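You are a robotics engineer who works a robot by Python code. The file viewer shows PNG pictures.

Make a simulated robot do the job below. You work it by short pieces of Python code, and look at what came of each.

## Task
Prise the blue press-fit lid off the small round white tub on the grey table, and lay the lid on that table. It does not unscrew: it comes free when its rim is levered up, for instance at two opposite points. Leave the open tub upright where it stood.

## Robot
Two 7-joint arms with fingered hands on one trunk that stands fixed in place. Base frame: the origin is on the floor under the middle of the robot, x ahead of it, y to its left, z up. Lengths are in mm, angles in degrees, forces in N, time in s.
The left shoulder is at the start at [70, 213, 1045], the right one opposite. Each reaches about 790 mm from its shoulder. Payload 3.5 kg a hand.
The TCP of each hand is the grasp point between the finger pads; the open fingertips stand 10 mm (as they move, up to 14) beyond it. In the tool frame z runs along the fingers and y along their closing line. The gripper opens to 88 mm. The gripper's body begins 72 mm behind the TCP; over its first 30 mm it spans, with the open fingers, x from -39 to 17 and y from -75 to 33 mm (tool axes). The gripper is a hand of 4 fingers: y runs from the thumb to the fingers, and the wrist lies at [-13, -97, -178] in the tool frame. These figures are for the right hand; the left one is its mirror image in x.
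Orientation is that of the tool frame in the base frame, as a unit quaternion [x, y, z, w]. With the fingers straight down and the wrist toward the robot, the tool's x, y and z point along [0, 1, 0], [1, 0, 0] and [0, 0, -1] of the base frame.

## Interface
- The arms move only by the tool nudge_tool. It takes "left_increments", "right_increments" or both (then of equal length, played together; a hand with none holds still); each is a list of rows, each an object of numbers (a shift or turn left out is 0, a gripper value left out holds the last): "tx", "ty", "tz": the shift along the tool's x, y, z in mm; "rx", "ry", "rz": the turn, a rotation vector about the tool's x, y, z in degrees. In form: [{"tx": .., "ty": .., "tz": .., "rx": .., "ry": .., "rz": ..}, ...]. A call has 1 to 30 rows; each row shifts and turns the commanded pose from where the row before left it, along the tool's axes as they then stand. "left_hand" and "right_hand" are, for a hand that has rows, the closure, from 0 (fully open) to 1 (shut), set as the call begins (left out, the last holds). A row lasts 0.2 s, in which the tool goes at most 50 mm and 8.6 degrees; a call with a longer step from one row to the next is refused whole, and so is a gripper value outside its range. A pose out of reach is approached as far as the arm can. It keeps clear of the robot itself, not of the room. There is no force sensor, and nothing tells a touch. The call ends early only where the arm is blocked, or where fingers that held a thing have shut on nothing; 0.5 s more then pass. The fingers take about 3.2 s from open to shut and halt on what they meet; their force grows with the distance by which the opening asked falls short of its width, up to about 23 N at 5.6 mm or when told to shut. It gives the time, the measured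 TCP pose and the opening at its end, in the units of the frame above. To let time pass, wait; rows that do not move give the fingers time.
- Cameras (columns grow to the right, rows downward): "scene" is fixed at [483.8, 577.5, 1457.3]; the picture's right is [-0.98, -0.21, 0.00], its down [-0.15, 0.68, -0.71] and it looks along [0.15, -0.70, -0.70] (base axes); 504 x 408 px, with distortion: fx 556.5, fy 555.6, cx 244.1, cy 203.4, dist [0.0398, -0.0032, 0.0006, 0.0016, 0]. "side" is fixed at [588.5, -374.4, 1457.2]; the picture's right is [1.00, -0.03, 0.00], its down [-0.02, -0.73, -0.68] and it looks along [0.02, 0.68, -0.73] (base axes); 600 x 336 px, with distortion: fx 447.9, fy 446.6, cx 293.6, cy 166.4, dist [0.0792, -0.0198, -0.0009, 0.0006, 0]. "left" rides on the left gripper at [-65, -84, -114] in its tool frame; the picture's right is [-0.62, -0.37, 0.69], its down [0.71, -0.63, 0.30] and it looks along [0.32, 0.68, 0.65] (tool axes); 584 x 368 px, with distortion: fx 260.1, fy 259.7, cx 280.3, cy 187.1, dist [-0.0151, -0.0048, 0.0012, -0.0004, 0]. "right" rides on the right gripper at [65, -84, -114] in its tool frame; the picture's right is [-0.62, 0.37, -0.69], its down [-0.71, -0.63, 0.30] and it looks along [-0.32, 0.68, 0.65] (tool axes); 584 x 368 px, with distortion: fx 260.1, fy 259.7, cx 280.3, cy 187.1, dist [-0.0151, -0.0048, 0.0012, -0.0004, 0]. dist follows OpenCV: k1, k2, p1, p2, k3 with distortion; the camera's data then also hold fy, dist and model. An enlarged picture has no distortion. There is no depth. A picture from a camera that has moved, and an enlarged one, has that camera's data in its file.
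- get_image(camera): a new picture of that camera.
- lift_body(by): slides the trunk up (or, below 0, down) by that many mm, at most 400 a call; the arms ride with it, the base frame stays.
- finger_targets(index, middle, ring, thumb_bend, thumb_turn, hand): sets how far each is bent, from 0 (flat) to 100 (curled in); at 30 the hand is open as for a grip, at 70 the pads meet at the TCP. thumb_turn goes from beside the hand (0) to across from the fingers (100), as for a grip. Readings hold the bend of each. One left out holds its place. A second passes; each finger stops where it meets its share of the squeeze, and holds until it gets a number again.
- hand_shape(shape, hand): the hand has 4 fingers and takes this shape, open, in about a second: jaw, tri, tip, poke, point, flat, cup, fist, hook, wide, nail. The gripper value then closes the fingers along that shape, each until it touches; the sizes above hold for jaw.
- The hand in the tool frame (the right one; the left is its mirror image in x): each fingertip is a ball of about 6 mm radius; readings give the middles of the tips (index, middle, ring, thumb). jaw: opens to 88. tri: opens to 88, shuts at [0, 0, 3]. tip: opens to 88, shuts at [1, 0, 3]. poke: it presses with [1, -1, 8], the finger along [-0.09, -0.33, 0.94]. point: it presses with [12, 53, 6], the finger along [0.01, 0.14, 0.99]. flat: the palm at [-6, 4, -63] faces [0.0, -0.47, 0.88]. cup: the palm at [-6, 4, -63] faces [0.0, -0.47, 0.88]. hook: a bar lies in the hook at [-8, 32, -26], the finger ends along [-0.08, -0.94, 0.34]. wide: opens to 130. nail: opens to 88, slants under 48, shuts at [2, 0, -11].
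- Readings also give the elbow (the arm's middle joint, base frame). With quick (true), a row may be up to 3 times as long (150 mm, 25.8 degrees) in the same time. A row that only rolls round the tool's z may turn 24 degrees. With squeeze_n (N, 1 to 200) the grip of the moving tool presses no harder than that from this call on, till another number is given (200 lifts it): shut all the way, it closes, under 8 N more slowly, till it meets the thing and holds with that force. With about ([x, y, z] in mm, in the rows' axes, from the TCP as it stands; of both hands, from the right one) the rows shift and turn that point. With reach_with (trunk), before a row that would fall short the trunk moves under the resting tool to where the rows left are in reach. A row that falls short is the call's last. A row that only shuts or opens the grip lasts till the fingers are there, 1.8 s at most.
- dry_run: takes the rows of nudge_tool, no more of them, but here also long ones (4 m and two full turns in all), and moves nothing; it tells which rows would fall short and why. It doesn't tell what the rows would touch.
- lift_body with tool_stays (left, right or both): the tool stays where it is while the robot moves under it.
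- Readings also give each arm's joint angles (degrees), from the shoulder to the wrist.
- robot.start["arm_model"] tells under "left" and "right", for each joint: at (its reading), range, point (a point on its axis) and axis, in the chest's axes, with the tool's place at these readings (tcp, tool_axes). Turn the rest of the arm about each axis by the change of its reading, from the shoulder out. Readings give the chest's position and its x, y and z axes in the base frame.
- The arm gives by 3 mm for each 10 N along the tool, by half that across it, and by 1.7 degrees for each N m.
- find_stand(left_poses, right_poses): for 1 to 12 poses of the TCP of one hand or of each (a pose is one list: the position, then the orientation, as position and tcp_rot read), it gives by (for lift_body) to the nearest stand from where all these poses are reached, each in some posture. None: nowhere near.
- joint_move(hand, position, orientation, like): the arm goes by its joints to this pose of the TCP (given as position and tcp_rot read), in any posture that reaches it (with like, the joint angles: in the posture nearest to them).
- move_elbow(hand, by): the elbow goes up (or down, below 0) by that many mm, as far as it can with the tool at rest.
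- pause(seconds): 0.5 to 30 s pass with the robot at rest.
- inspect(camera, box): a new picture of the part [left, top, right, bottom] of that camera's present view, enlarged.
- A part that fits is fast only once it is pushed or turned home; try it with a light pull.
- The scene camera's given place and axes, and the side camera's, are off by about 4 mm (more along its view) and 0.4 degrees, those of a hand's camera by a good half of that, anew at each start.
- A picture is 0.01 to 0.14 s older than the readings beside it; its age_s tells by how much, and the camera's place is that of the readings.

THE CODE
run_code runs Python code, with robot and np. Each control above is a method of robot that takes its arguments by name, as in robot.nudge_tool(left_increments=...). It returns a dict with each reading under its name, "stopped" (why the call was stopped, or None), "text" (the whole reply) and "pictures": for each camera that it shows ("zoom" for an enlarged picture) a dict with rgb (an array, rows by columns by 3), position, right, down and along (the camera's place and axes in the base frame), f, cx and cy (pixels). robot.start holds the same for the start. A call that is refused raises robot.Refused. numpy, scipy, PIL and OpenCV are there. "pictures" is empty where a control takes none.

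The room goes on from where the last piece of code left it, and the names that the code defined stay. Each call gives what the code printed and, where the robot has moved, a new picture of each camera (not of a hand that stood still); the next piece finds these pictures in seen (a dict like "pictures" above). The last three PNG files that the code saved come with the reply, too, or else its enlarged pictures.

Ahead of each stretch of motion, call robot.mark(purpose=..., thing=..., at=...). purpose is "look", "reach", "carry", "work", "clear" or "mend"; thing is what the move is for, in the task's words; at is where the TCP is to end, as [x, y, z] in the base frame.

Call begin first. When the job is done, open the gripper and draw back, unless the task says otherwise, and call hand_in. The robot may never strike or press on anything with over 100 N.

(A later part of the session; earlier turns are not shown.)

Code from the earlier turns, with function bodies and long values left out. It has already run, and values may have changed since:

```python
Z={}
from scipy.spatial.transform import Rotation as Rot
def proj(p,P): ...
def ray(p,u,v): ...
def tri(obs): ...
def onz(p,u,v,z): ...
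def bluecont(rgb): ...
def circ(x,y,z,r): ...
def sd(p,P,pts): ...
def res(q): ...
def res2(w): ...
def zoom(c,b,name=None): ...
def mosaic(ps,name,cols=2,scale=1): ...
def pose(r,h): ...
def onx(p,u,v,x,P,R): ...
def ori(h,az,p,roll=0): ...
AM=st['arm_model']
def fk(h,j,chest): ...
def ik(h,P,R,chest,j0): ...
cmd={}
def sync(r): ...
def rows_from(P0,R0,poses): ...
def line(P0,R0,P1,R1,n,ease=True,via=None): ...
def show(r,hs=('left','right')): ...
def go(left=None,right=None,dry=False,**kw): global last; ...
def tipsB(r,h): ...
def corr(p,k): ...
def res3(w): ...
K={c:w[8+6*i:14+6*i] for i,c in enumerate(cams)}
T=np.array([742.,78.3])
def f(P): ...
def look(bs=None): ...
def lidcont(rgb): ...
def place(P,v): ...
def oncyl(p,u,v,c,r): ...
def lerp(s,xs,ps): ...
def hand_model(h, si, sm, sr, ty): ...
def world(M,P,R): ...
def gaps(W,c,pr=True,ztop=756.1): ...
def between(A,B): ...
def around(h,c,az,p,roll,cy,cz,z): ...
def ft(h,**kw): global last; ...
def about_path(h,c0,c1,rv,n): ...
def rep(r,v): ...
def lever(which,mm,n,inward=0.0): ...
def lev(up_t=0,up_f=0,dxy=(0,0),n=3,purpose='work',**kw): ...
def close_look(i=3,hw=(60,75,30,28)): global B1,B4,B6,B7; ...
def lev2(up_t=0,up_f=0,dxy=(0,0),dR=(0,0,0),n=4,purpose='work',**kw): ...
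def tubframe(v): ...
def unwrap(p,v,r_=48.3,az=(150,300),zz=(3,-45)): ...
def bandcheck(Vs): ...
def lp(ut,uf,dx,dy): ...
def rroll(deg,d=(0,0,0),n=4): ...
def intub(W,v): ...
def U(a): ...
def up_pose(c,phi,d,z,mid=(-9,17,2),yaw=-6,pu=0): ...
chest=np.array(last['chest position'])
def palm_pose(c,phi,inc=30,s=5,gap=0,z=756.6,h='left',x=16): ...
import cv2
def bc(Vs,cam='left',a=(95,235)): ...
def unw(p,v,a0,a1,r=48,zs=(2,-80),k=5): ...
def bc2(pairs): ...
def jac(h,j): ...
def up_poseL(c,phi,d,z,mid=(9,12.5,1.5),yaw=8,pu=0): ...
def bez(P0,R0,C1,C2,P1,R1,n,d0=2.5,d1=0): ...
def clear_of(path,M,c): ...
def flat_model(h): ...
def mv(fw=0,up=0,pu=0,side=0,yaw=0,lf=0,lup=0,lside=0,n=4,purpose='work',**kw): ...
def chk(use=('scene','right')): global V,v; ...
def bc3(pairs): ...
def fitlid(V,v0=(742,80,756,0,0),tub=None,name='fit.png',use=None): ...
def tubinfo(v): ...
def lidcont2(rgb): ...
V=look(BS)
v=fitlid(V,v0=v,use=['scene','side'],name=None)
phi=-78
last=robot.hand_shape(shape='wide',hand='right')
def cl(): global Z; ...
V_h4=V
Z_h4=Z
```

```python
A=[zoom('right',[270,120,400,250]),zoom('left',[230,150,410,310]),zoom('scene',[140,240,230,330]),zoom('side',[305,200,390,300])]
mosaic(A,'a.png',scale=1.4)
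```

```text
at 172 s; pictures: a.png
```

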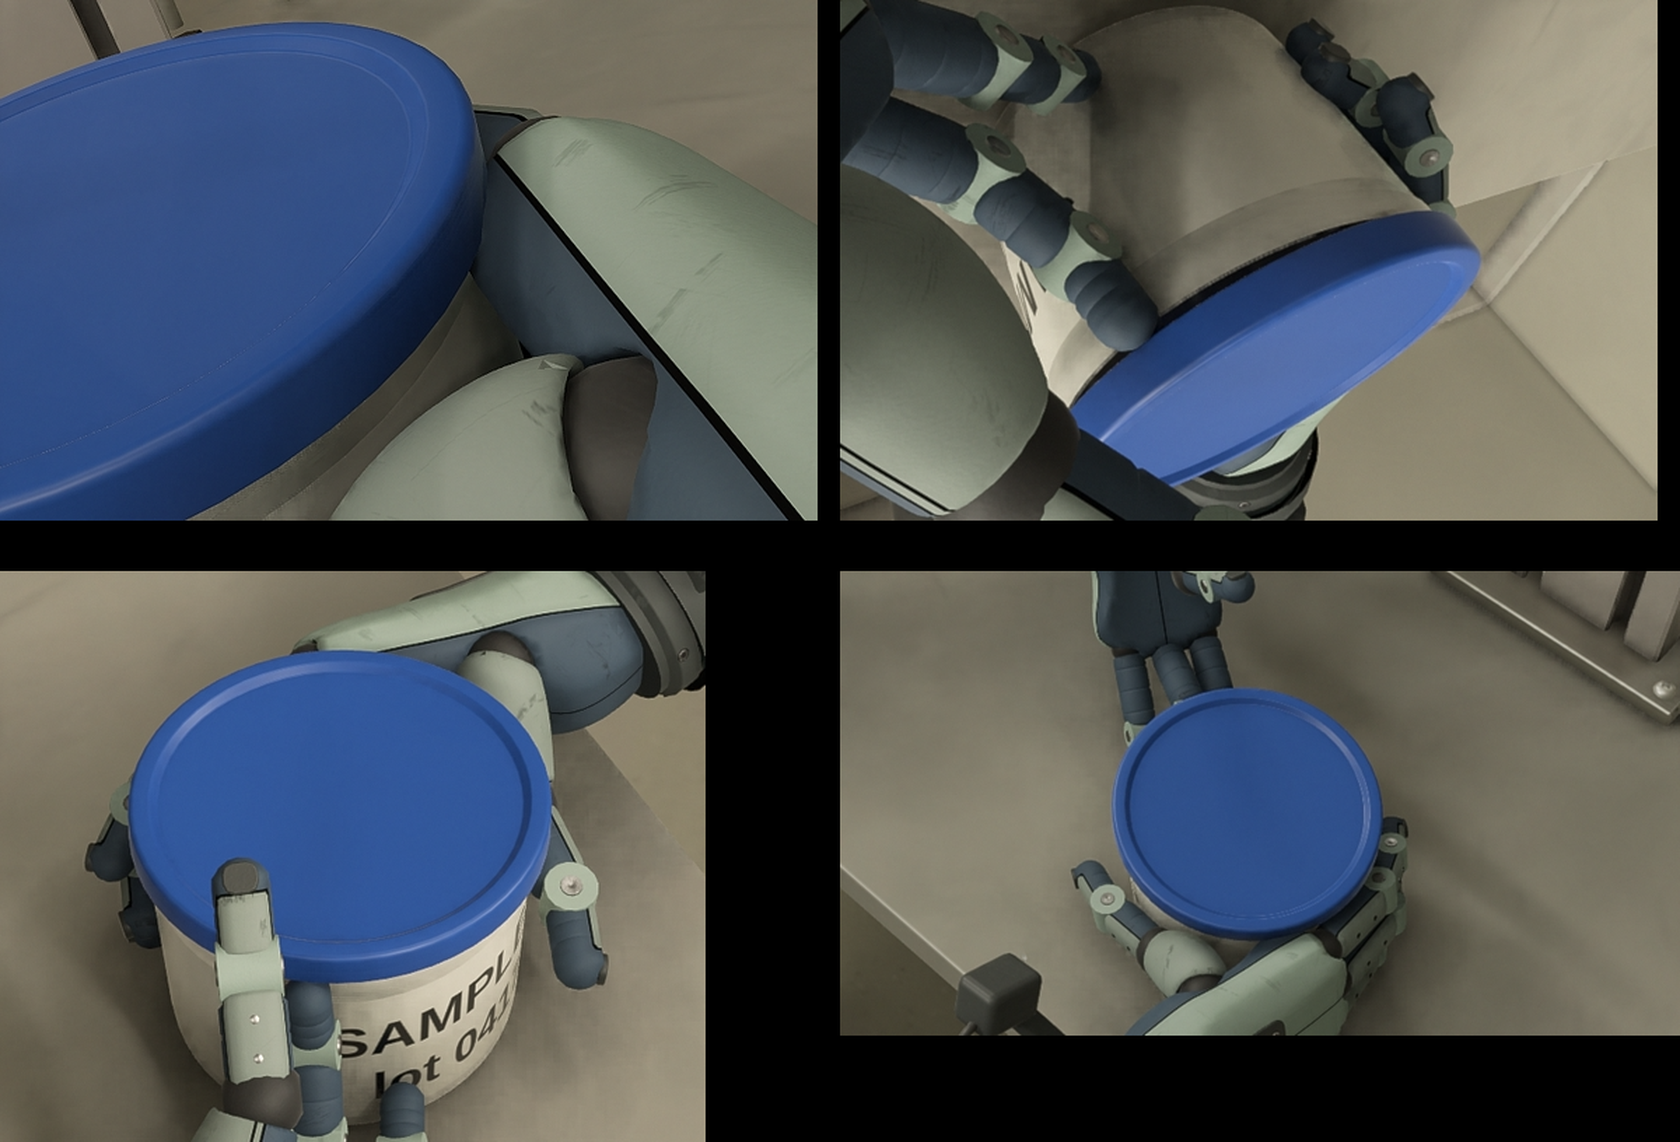

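```python
PL,RL=pose(last,'left');PR,RR=pose(last,'right')
tL=PL-np.array([0.5,1.3,1.4])+1.5*U(phi)+[0,0,2.0]
tR=np.array([695.0,73.5,715.3])
pl=line(*cmd['left'],tL,cmd['left'][1],5);pr=line(*cmd['right'],tR,cmd['right'][1],5)
robot.mark(purpose='work',thing='rim of the blue lid',at=tL.tolist())
r=go(left=pl,right=pr,right_hand=0.25)
chk(('scene','side'))
```

```text
t 173.2 stopped None
left [696.7 117.8 753.5] err [-0.21  3.87  1.7 ] [0.21 0.15 0.03] w 105.6 bend [25.0, 70.0, 26.0, 0.0, 100.0] j [97.4, 23.5, 47.1, 34.3, -27.8, -65.4, 113.9]
  tips tool [[-7.4, 55.5, -0.3], [11.5, 5.0, 3.3], [23.7, 54.9, -0.3], [0.7, -65.7, -7.7]]
  tips base [[705.6, 112.5, 698.5], [686.4, 111.3, 749.0], [675.4, 105.3, 699.0], [692.1, 133.7, 817.6]]
right [696.4  67.3 715.2] err [ 1.4 -6.2 -0.1] [ 0.21  0.08 -0.01] w 107.4 bend [22.0, 30.0, 30.0, 0.0, 100.0] j [86.6, 14.3, 67.5, 52.1, -16.3, -14.8, -3.4]
  tips tool [[4.6, 61.5, -5.4], [-8.4, 51.2, 2.8], [-22.9, 50.9, 0.0], [-1.7, -61.0, -5.6]]
  tips base [[757.1, 66.3, 727.3], [748.1, 70.7, 711.7], [749.5, 64.6, 698.3], [636.1, 58.3, 708.6]]
lid [695.05  58.14 761.7    3.69  -3.59] med res 0.31 [95, 75]
right tub frame [(59.7, 6, -39.2), (50.2, 11, -54.3), (49.9, 3, -67.4), (62.6, 183, -48.7)]
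left tub frame [(50.5, 83, -67.2), (53.1, 100, -15.5), (49.5, 119, -64.0), (79.0, 89, 50.9)]
at 173 s; pictures: scene, right, left, side, look.png, close.png
```

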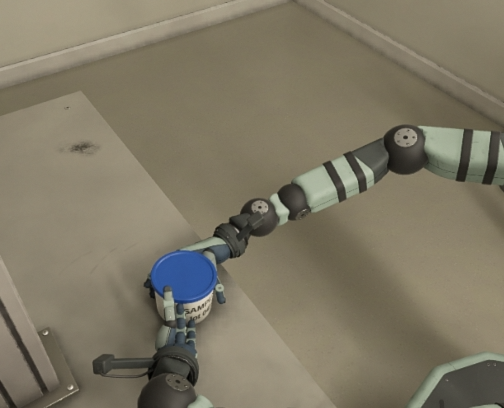

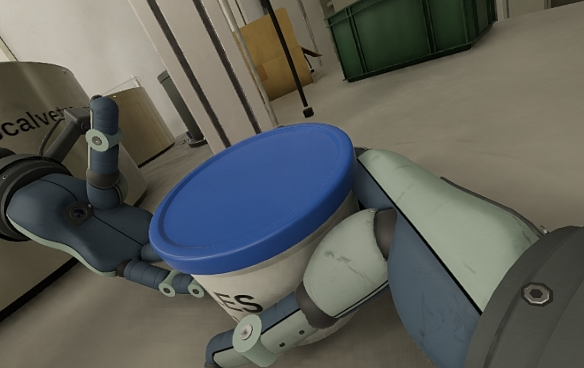

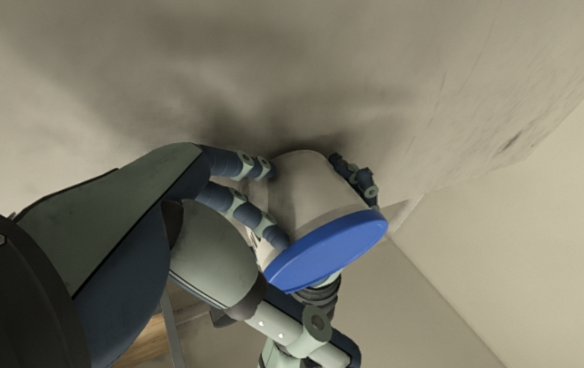

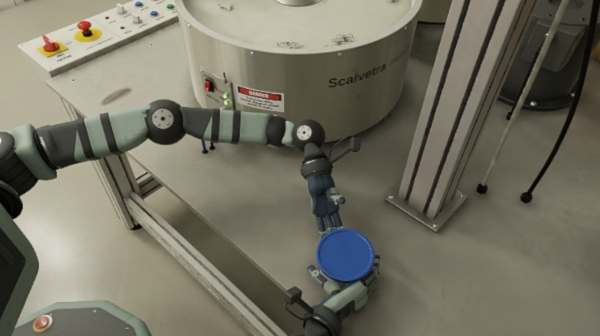

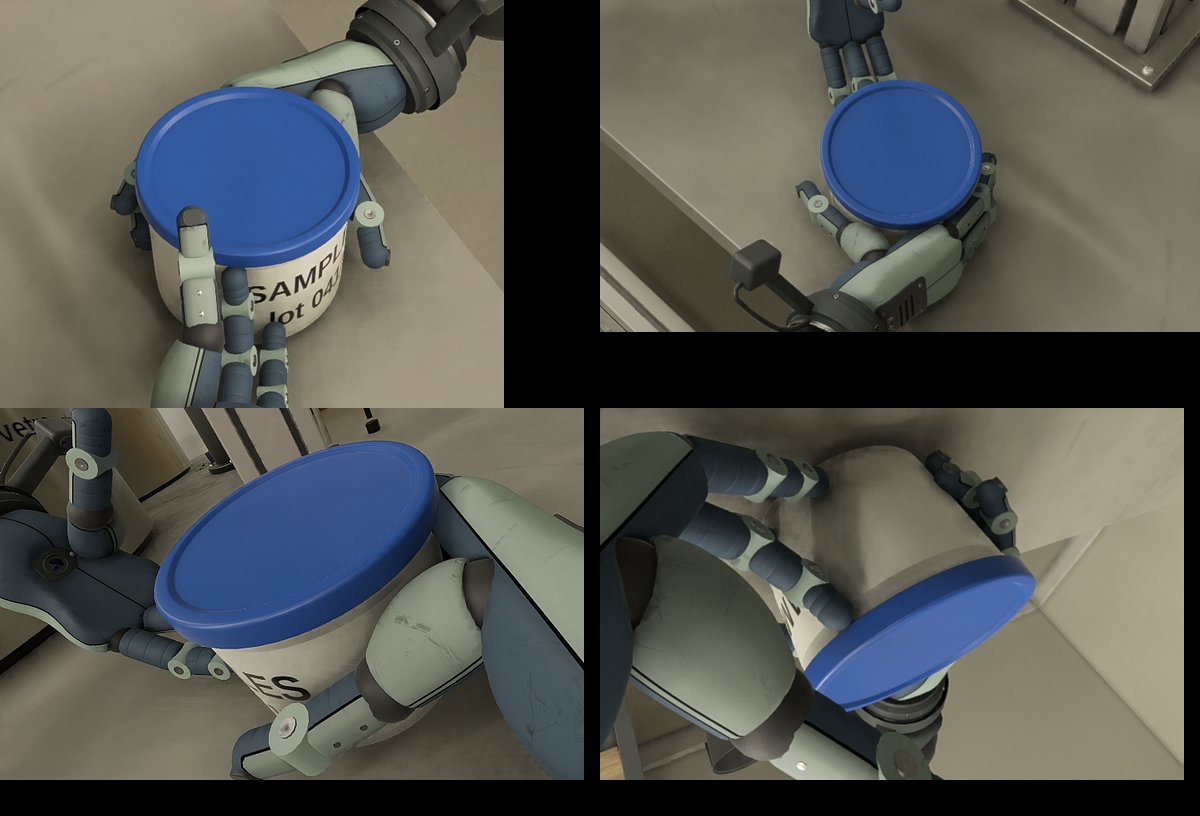

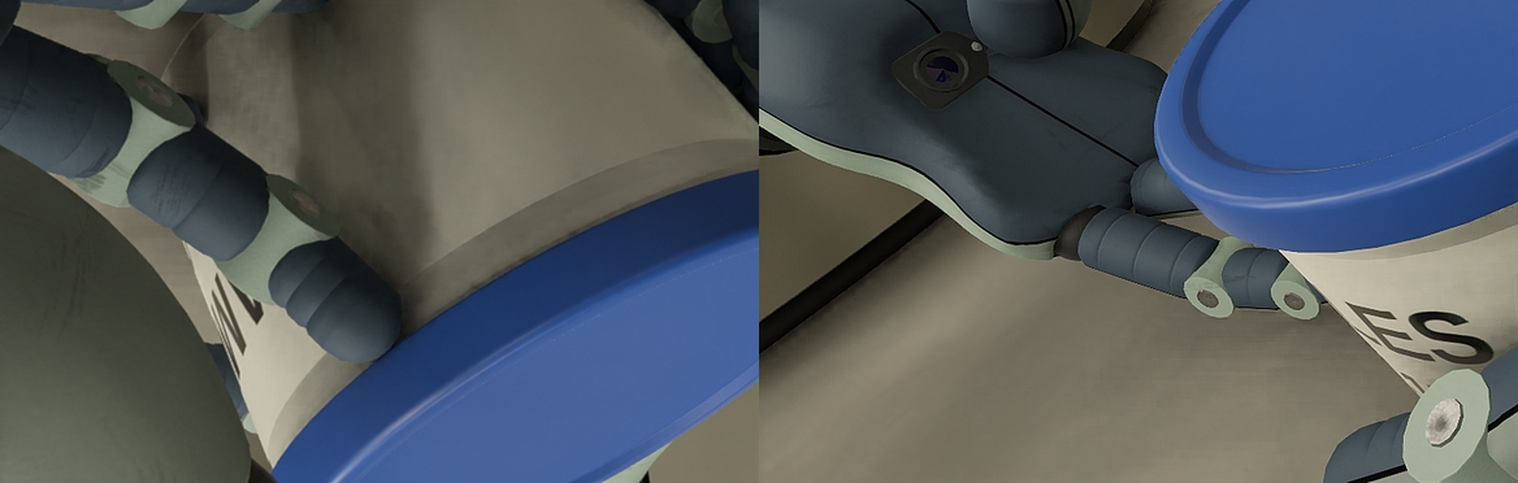

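```python
print(AM['left']['range'])
jl=np.array(last['left_joint angles']);jr=np.array(last['right_joint angles'])
PL,RL=pose(last,'left');print('z axis',RL[:,2],'pitch up',np.degrees(np.arcsin(RL[2,2])),'az',np.degrees(np.arctan2(RL[1,2],RL[0,2])),'x axis',RL[:,0])
def LP(tip,az,pu,roll=0,mid=(9,6,3)):
    zt=U(az)*np.cos(np.radians(pu))+np.array([0,0,np.sin(np.radians(pu))]);xt=U(az-90)
    R=np.c_[xt,np.cross(zt,xt),zt]@Rot.from_rotvec([0,0,np.radians(roll)]).as_matrix()
    return np.array(tip,float)-R@np.array(mid,float),R
for az in(-77,-70,-60):
  for pu in(8,0,-6,-12,-20):
    P,R=LP((691,98,768),az,pu);j,e=ik('left',P,R,chest,jl);print('pick',az,pu,j.round(),round(e,1))
for tip,az in(((625,240,742),-70),((600,235,742),-60),((600,230,742),-45)):
  for pu in(-15,-25,-40):
    P,R=LP(tip,az,pu);j,e=ik('left',P,R,chest,jl);print('place',tip,az,pu,j.round(),round(e,1))
for az in(93,85,75):
    P,R=around('right',T,az,14,3,0,-8,715);j,e=ik('right',P,R,chest,jr);print('right',az,P,j.round(),round(e,1))
```

```text
[[-66.0, 170.0], [-23.0, 147.0], [-147.0, 147.0], [2.0, 144.0], [-84.0, 84.0], [-115.0, 115.0], [-172.0, 172.0]]
z axis [ 0.23 -0.96  0.14] pitch up 7.765502477907129 az -76.48951314020847 x axis [-0.97 -0.23 -0.  ]
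pick -77 8 [ 97.  21.  50.  30. -25. -68. 114.] 0.0
pick -77 0 [101.  18.  43.  29. -22. -70. 115.] 0.0
pick -77 -6 [103.  15.  38.  27. -20. -72. 116.] 0.0
pick -77 -12 [104.  12.  35.  23. -17. -76. 115.] 0.0
pick -77 -20 [103.   4.  32.  12.  -1. -84. 105.] 0.2
pick -70 8 [106.  25.  40.  49. -25. -51. 116.] 0.0
pick -70 0 [110.  22.  35.  48. -21. -54. 117.] 0.0
pick -70 -6 [112.  19.  32.  46. -18. -58. 119.] 0.0
pick -70 -12 [113.  15.  28.  42. -16. -62. 120.] 0.0
pick -70 -20 [113.  10.  24.  35. -14. -68. 122.] 0.0
pick -60 8 [114.  29.  37.  66. -16. -34. 115.] 0.0
pick -60 0 [118.  25.  33.  64. -12. -39. 117.] 0.0
pick -60 -6 [120.  21.  30.  61.  -9. -43. 119.] 0.0
pick -60 -12 [121.  17.  27.  58.  -7. -48. 121.] 0.0
pick -60 -20 [121.  11.  23.  51.  -5. -56. 124.] 0.0
place (625, 240, 742) -70 -15 [126.  31.  12.  63. -21. -59. 109.] 0.0
place (625, 240, 742) -70 -25 [129.  24.   7.  62. -17. -62. 110.] 0.0
place (625, 240, 742) -70 -40 [129.  13.  -1.  58. -14. -68. 112.] 0.0
place (600, 235, 742) -60 -15 [139.  33.   9.  83.  -9. -45. 108.] 0.0
place (600, 235, 742) -60 -25 [139.  25.   6.  81.  -6. -49. 111.] 0.0
place (600, 235, 742) -60 -40 [138.  13.   1.  74.  -3. -59. 114.] 0.0
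place (600, 230, 742) -45 -15 [144.  34.  11.  95.   1. -29. 116.] 0.0
place (600, 230, 742) -45 -25 [144.  26.  10.  90.   5. -38. 120.] 0.0
place (600, 230, 742) -45 -40 [141.  14.   6.  80.   8. -53. 124.] 0.0
right 93 [741.58  86.29 715.  ] [ 80.  -6.  85.  11.  -0. -35. -15.] 5.8
right 85 [742.7   86.27 715.  ] [ 83.   1.  71.  29. -10. -17.  -0.] 0.0
right 75 [744.07  86.03 715.  ] [86.  6. 70. 46. -7.  4.  1.] 0.0
at 173 s; pictures: none, as the robot has not moved
```

```python
def hk(d=(0,0,0),pu=0,yaw=0,n=5,roll=0):
    P,R=pose(last,'left');b=tipsB(last,'left')[1]+cmd['left'][0]-P
    Rc=cmd['left'][1];az=np.degrees(np.arctan2(Rc[1,2],Rc[0,2]))
    return about_path('left',b,b+np.array(d,float),U(az-90)*pu+np.array([0,0,yaw])+U(az)*roll,n)
pl=hk(-1.5*U(phi)+[0,0,8],pu=-19,yaw=3,n=8)
tR=cmd['right'][0]+[0.8,-3.5,0]
pr=line(*cmd['right'],tR,cmd['right'][1],2);pr+= [pr[-1]]*6
robot.mark(purpose='work',thing='rim of the blue lid',at=pl[-1][0].tolist())
r=go(left=pl,right=pr,right_hand=0.12)
chk(('scene','side'))
```

```text
t 175.3 stopped None
left [698.4 116.2 762.7] err [1.72 1.91 1.76] [-0.16 -0.07  0.13] w 103.2 bend [28.0, 67.0, 27.0, 0.0, 100.0] j [111.1, 17.0, 28.7, 39.8, -20.0, -64.1, 117.7]
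  tips tool [[-5.1, 52.8, 1.4], [9.9, 10.4, 3.7], [23.2, 53.8, -0.7], [0.7, -65.7, -7.7]]
  tips base [[701.4, 126.0, 710.6], [689.5, 111.8, 751.7], [673.7, 120.1, 709.7], [698.3, 111.2, 828.7]]
right [696.   66.7 716. ] err [ 0.2 -3.3  0.7] [0.02 0.15 0.15] w 105.9 bend [23.0, 30.0, 29.0, 0.0, 100.0] j [86.7, 14.5, 67.3, 52.2, -16.4, -15.0, -3.5]
  tips tool [[5.2, 59.7, -4.3], [-10.1, 51.3, 3.3], [-22.9, 50.9, 0.0], [-0.1, -58.4, -4.5]]
  tips base [[754.8, 67.0, 728.1], [748.0, 70.3, 710.7], [749.1, 64.1, 699.1], [638.1, 59.1, 711.0]]
lid [692.65  55.32 764.57   6.81  -4.07] med res 0.45 [108, 79]
right tub frame [(59.5, 7, -42.4), (51.5, 9, -59.5), (51.1, 1, -70.3), (58.7, 182, -49.1)]
left tub frame [(63.9, 86, -62.4), (54.8, 95, -19.2), (62.5, 112, -60.5), (63.9, 81, 56.4)]
at 175 s; pictures: scene, left, side, look.png, close.png
```

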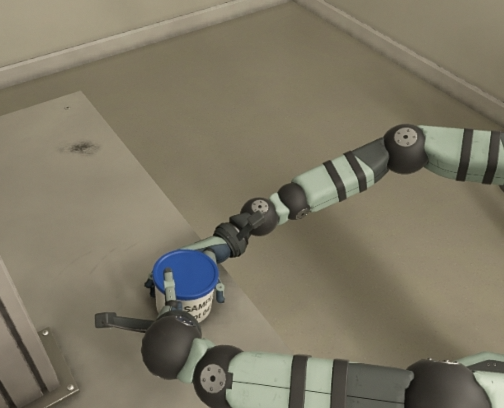

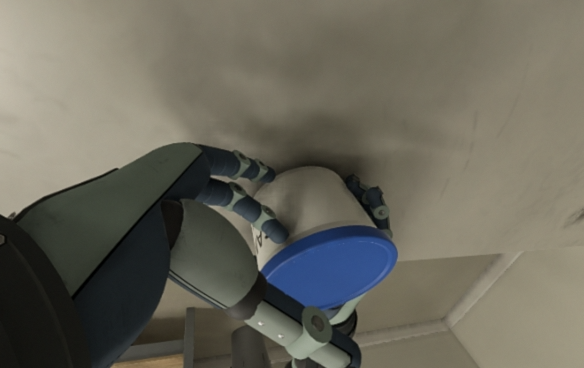

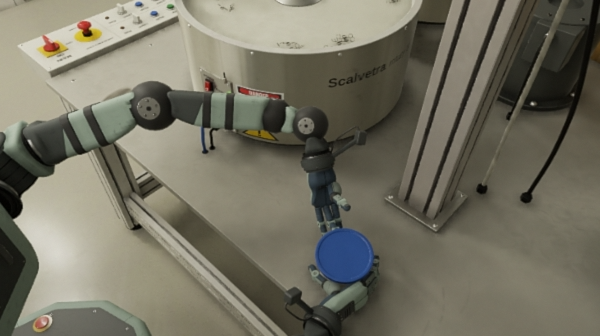

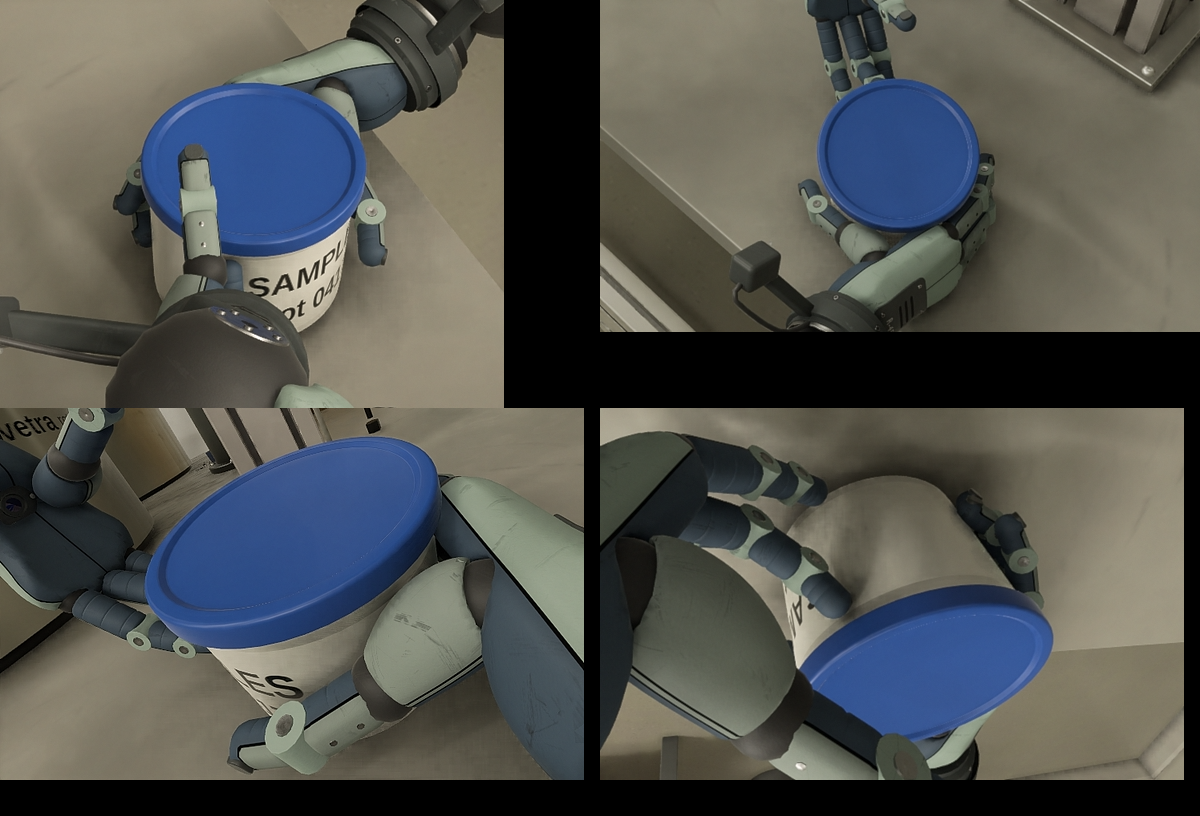

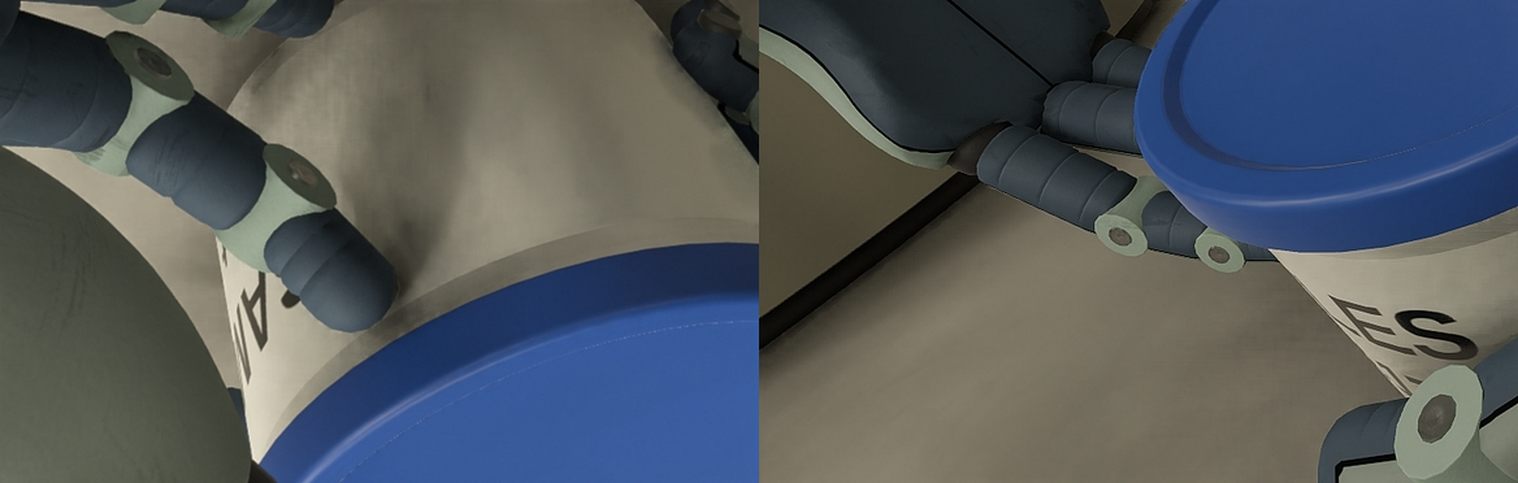

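```python
bc3([(V_h4,Z_h4,None),(V,Z,v)]) if False else None
```

```text
at 175 s; pictures: none, as the robot has not moved
```

```python
def bands(V,v0,name='band.png'):
    out=[]
    for cam,(a0,a1) in(('left',(0,130)),('right',(150,300))):
        vl=fitlid(V,v0=v0,use=[cam],name=None)
        if np.linalg.norm(vl[:3]-v0[:3])>9: vl=v0
        p=corr(V[cam],K[cam]);im=unw(p,vl,a0,a1,zs=(2,-35),k=12)
        im=np.clip((im.astype(float)-30)*1.8,0,255).astype(np.uint8).copy()
        hid=[]
        for a in range(a0+10,a1,20):
            X=place(np.array([51.9*U(a)+[0,0,-9.]]),vl)[0];d=Rot.from_rotvec(np.radians([vl[3],vl[4],0])).inv().apply(p['position']-X)
            hid.append((a,round(3.6*d[2]/(d@U(a)),1)))
            cv2.putText(im,str(a),(int((a-a0)/(a1-a0)*im.shape[1])-15,20),0,0.6,(255,255,0),1)
        print(cam,hid);out.append({'rgb':im})
    mosaic(out,name,cols=1)
bands(V,v)
A=[zoom('right',[170,180,390,368]),zoom('left',[240,150,420,320])]
mosaic(A,'a.png',scale=1.6)
```

```text
lid [691.19  52.27 761.05   6.81  -6.36] med res 0.26 [84]
left [(10, np.float64(11.3)), (30, np.float64(3.9)), (50, np.float64(2.7)), (70, np.float64(2.4)), (90, np.float64(2.5)), (110, np.float64(3.1))]
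lid [693.29  53.67 764.74   6.67  -4.54] med res 0.29 [138]
right [(160, np.float64(-40.5)), (180, np.float64(8.1)), (200, np.float64(4.4)), (220, np.float64(3.6)), (240, np.float64(3.7)), (260, np.float64(5.1)), (280, np.float64(14.3))]
at 175 s; pictures: band.png, a.png
```

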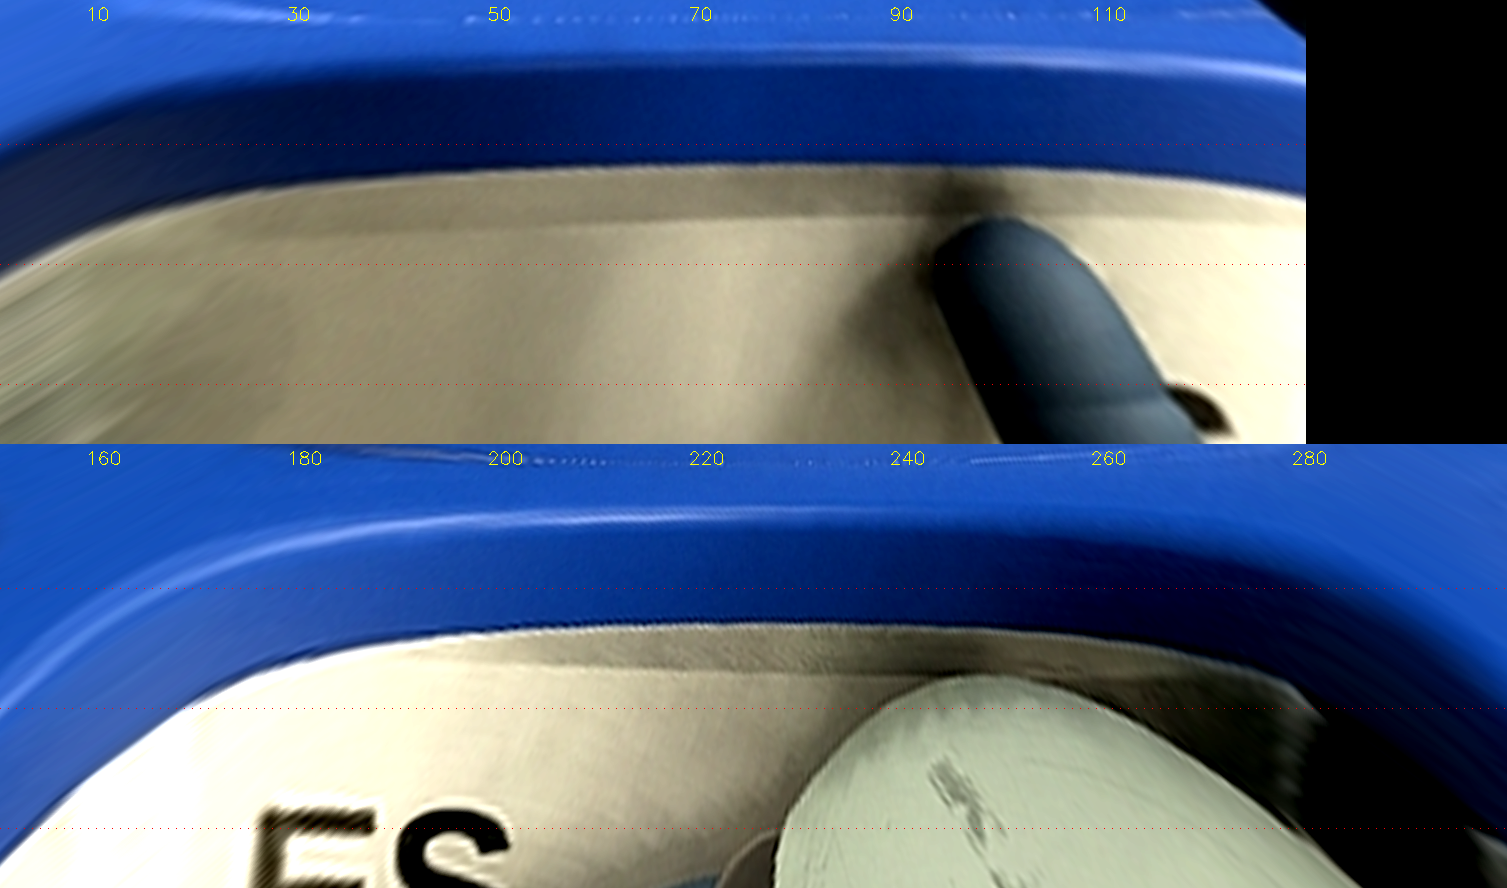

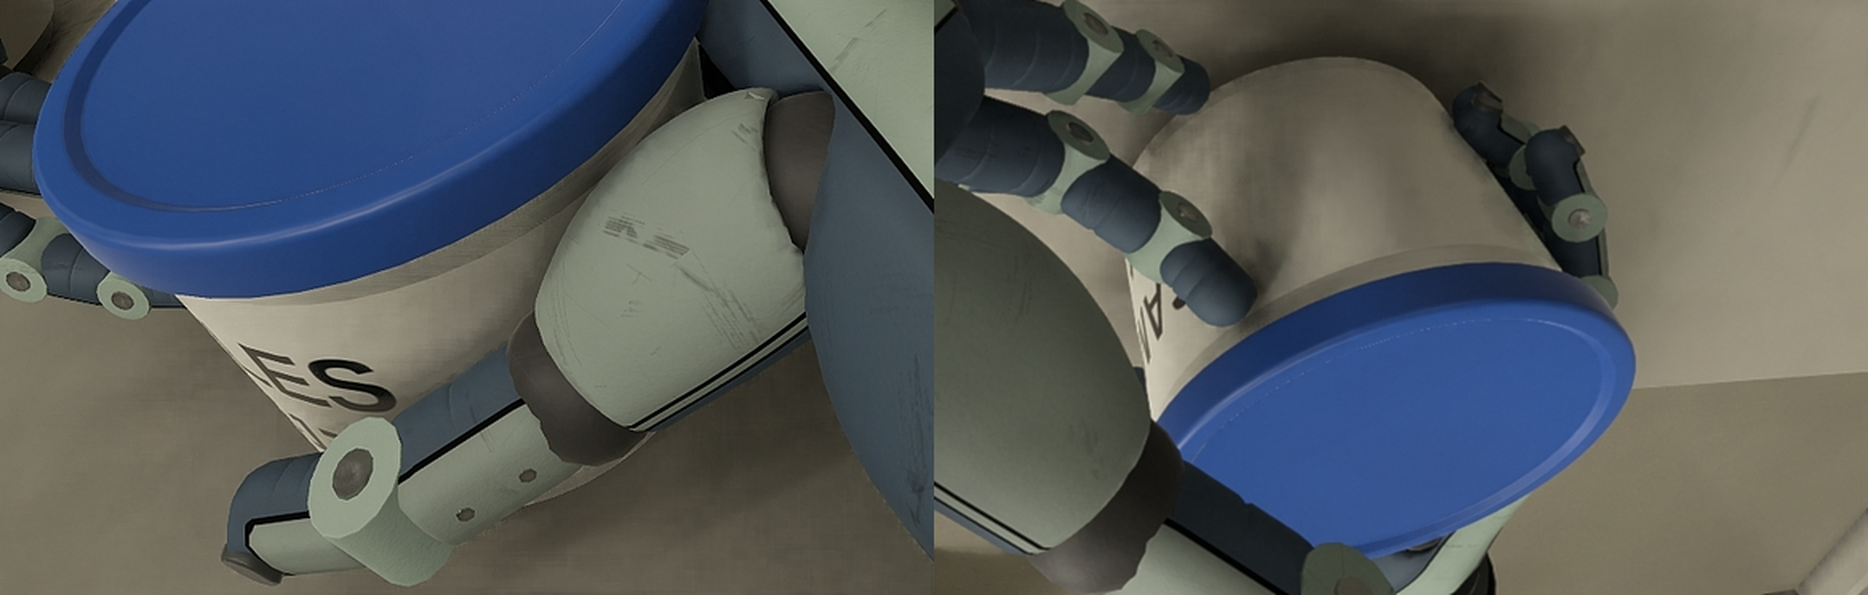

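```python
pl=hk([-0.5,7.9,-3],n=5)
tR=cmd['right'][0]+[0.5,3.5,0]
pr=[cmd['right']]*2+line(*cmd['right'],tR,cmd['right'][1],3)
robot.mark(purpose='mend',thing='white tub',at=pl[-1][0].tolist())
r=go(left=pl,right=pr)
chk(('scene','side'));bands(V,v)
```

```text
t 176.8 stopped None
left [696.4 124.2 759.9] err [0.22 2.01 1.96] [-0.16 -0.07  0.13] w 103.8 bend [27.0, 71.0, 27.0, 0.0, 100.0] j [110.9, 17.9, 28.5, 40.0, -20.2, -64.4, 117.0]
  tips tool [[-5.1, 52.8, 1.4], [9.4, 2.7, 3.4], [23.2, 53.8, -0.7], [0.7, -65.7, -7.7]]
  tips base [[699.4, 134.0, 707.8], [688.2, 118.8, 756.5], [671.7, 128.1, 706.9], [696.3, 119.2, 825.9]]
right [697.   72.1 716.6] err [ 0.7 -1.4  1.3] [0.02 0.15 0.15] w 105.7 bend [23.0, 30.0, 30.0, 0.0, 100.0] j [86.5, 13.5, 67.5, 51.1, -16.2, -15.1, -3.3]
  tips tool [[5.2, 59.7, -4.3], [-9.7, 49.9, 2.6], [-22.3, 51.0, 0.4], [0.7, -62.3, -5.9]]
  tips base [[755.8, 72.4, 728.7], [747.6, 75.1, 711.7], [750.1, 70.0, 700.2], [635.2, 63.1, 712.3]]
lid [694.57  62.31 763.3    8.47  -1.27] med res 0.41 [106, 79]
right tub frame [(60.3, 5, -37.5), (51.6, 5, -54.5), (53.6, 358, -65.3), (61.3, 186, -48.7)]
left tub frame [(62.8, 87, -65.5), (55.3, 97, -14.9), (62.0, 114, -64.7), (65.6, 87, 53.4)]
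lid [693.02  59.45 760.73   8.48  -2.86] med res 0.36 [75]
left [(10, np.float64(14.5)), (30, np.float64(4.0)), (50, np.float64(2.6)), (70, np.float64(2.2)), (90, np.float64(2.3)), (110, np.float64(2.8))]
lid [695.54  60.52 763.55   8.41  -1.74] med res 0.34 [136]
right [(160, np.float64(-80.6)), (180, np.float64(7.2)), (200, np.float64(4.1)), (220, np.float64(3.4)), (240, np.float64(3.6)), (260, np.float64(5.0)), (280, np.float64(14.0))]
at 177 s; pictures: scene, right, left, side, look.png, close.png, band.png
```

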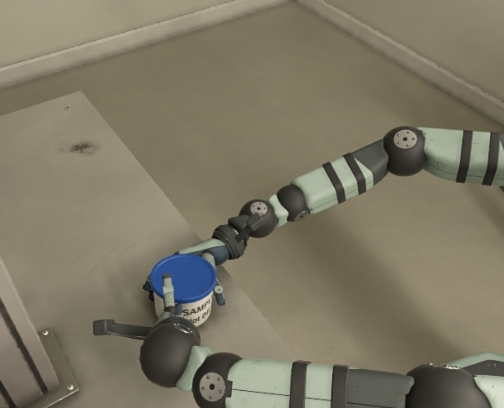

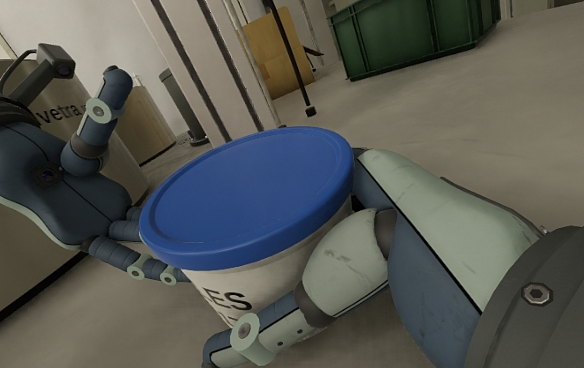

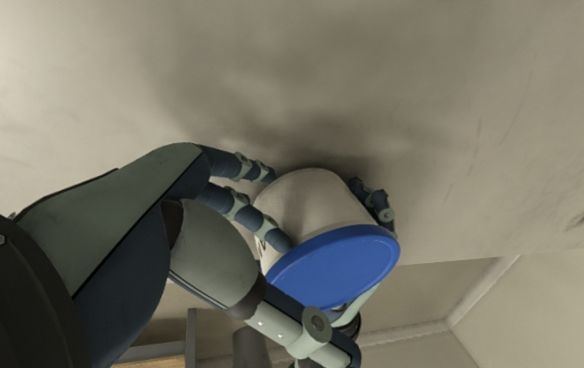

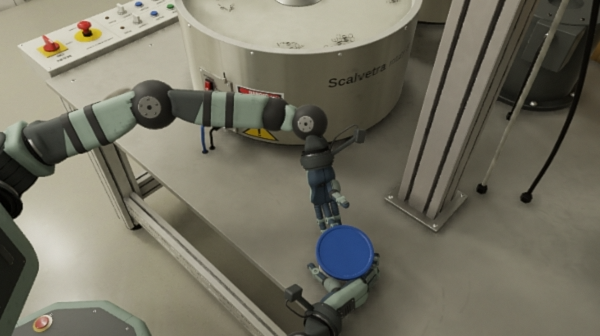

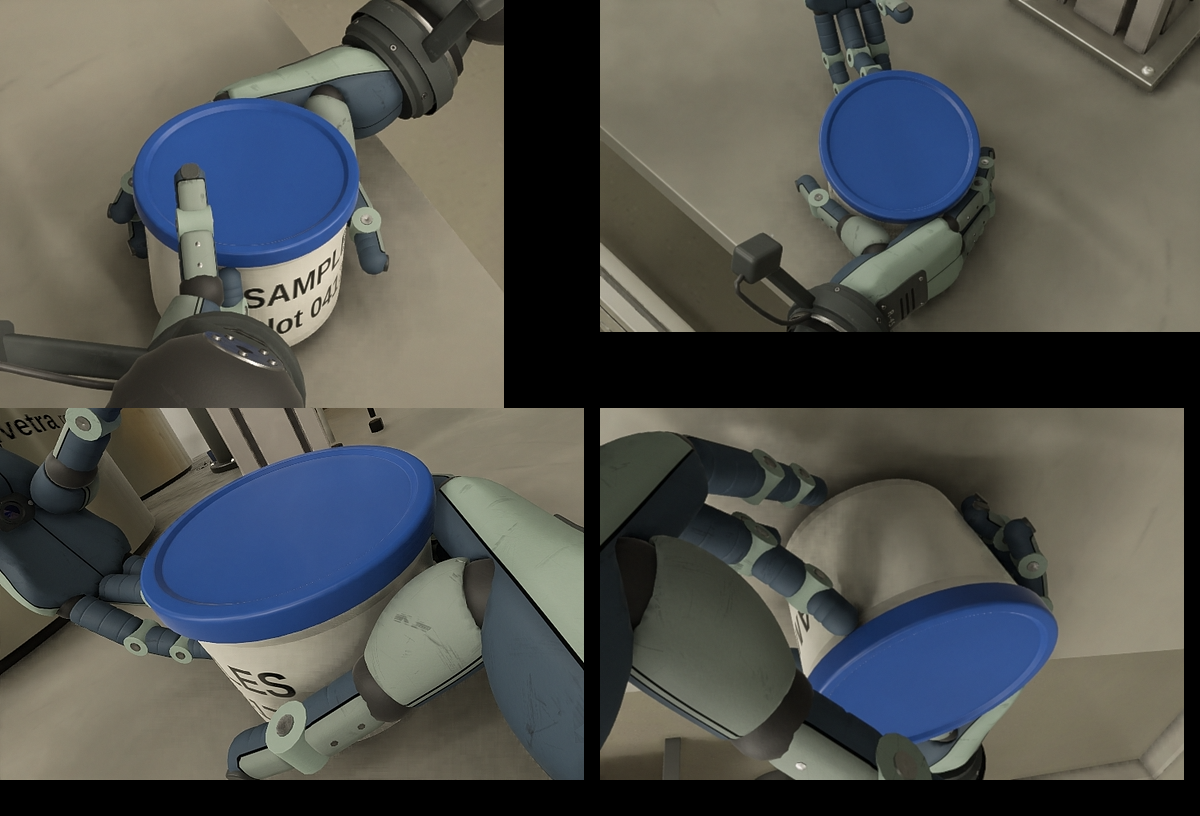

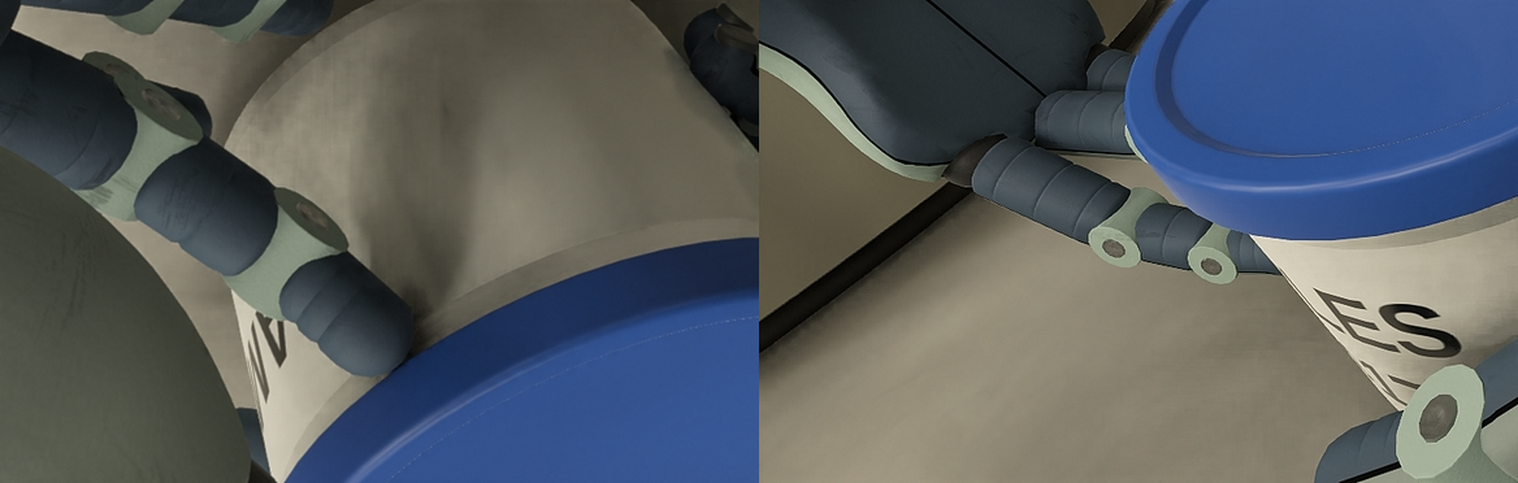

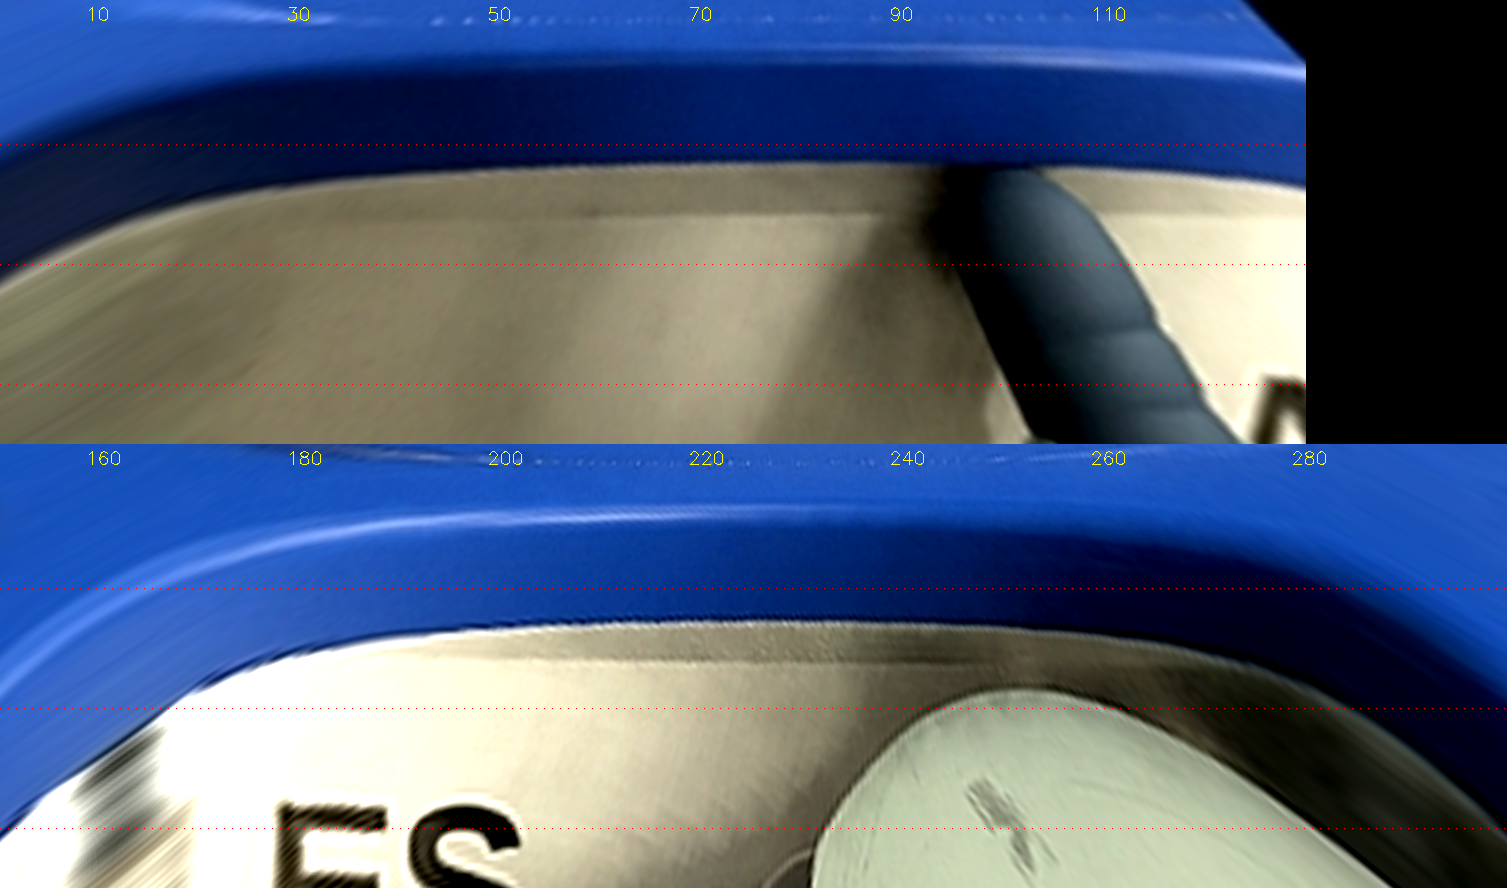

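```python
pl=hk([0,9.3,-7.5],n=5)
robot.mark(purpose='mend',thing='white tub',at=pl[-1][0].tolist())
r=go(left=pl)
chk(('scene','side'));bands(V,v)
```

```text
t 178.1 stopped None
left [696.3 132.6 752.5] err [0.12 1.11 2.06] [-0.25 -0.08  0.12] w 103.7 bend [27.0, 70.0, 27.0, 0.0, 100.0] j [110.1, 18.7, 28.4, 39.6, -20.5, -64.6, 116.1]
  tips tool [[-5.1, 52.8, 1.4], [8.3, 5.7, 2.8], [23.2, 53.8, -0.7], [0.7, -65.7, -7.7]]
  tips base [[699.4, 142.3, 700.4], [688.9, 128.6, 746.3], [671.6, 136.4, 699.5], [696.2, 127.7, 818.5]]
right [697.   72.4 716.7] err [ 0.7 -1.1  1.4] [0.02 0.15 0.15] w 112.2 bend [20.0, 22.0, 19.0, 0.0, 100.0] j [86.5, 13.5, 67.4, 51.2, -16.2, -15.1, -3.3]
  tips tool [[5.4, 63.1, -4.8], [-9.0, 63.6, -3.7], [-22.9, 64.3, -8.6], [0.1, -62.2, -6.1]]
  tips base [[759.2, 72.5, 729.5], [761.3, 70.2, 715.4], [763.7, 62.2, 703.2], [635.4, 63.1, 711.9]]
lid [697.09  68.36 757.92  -0.43   1.06] med res 0.36 [91, 81]
right tub frame [(62.5, 4, -27.8), (64.6, 2, -41.9), (67.4, 355, -54.1), (61.5, 185, -46.6)]
left tub frame [(74.4, 88, -56.9), (60.9, 98, -11.3), (72.9, 110, -58.2), (58.9, 91, 61.0)]
lid [696.05  65.68 755.55  -0.17  -0.72] med res 0.22 [81]
left [(10, np.float64(32.0)), (30, np.float64(6.2)), (50, np.float64(3.9)), (70, np.float64(3.3)), (90, np.float64(3.3)), (110, np.float64(4.0))]
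lid [698.48  66.46 757.55  -0.34   0.34] med res 0.24 [132]
right [(160, np.float64(-69.7)), (180, np.float64(5.2)), (200, np.float64(2.9)), (220, np.float64(2.4)), (240, np.float64(2.5)), (260, np.float64(3.2)), (280, np.float64(6.8))]
at 178 s; pictures: scene, right, left, side, look.png, close.png, band.png
```

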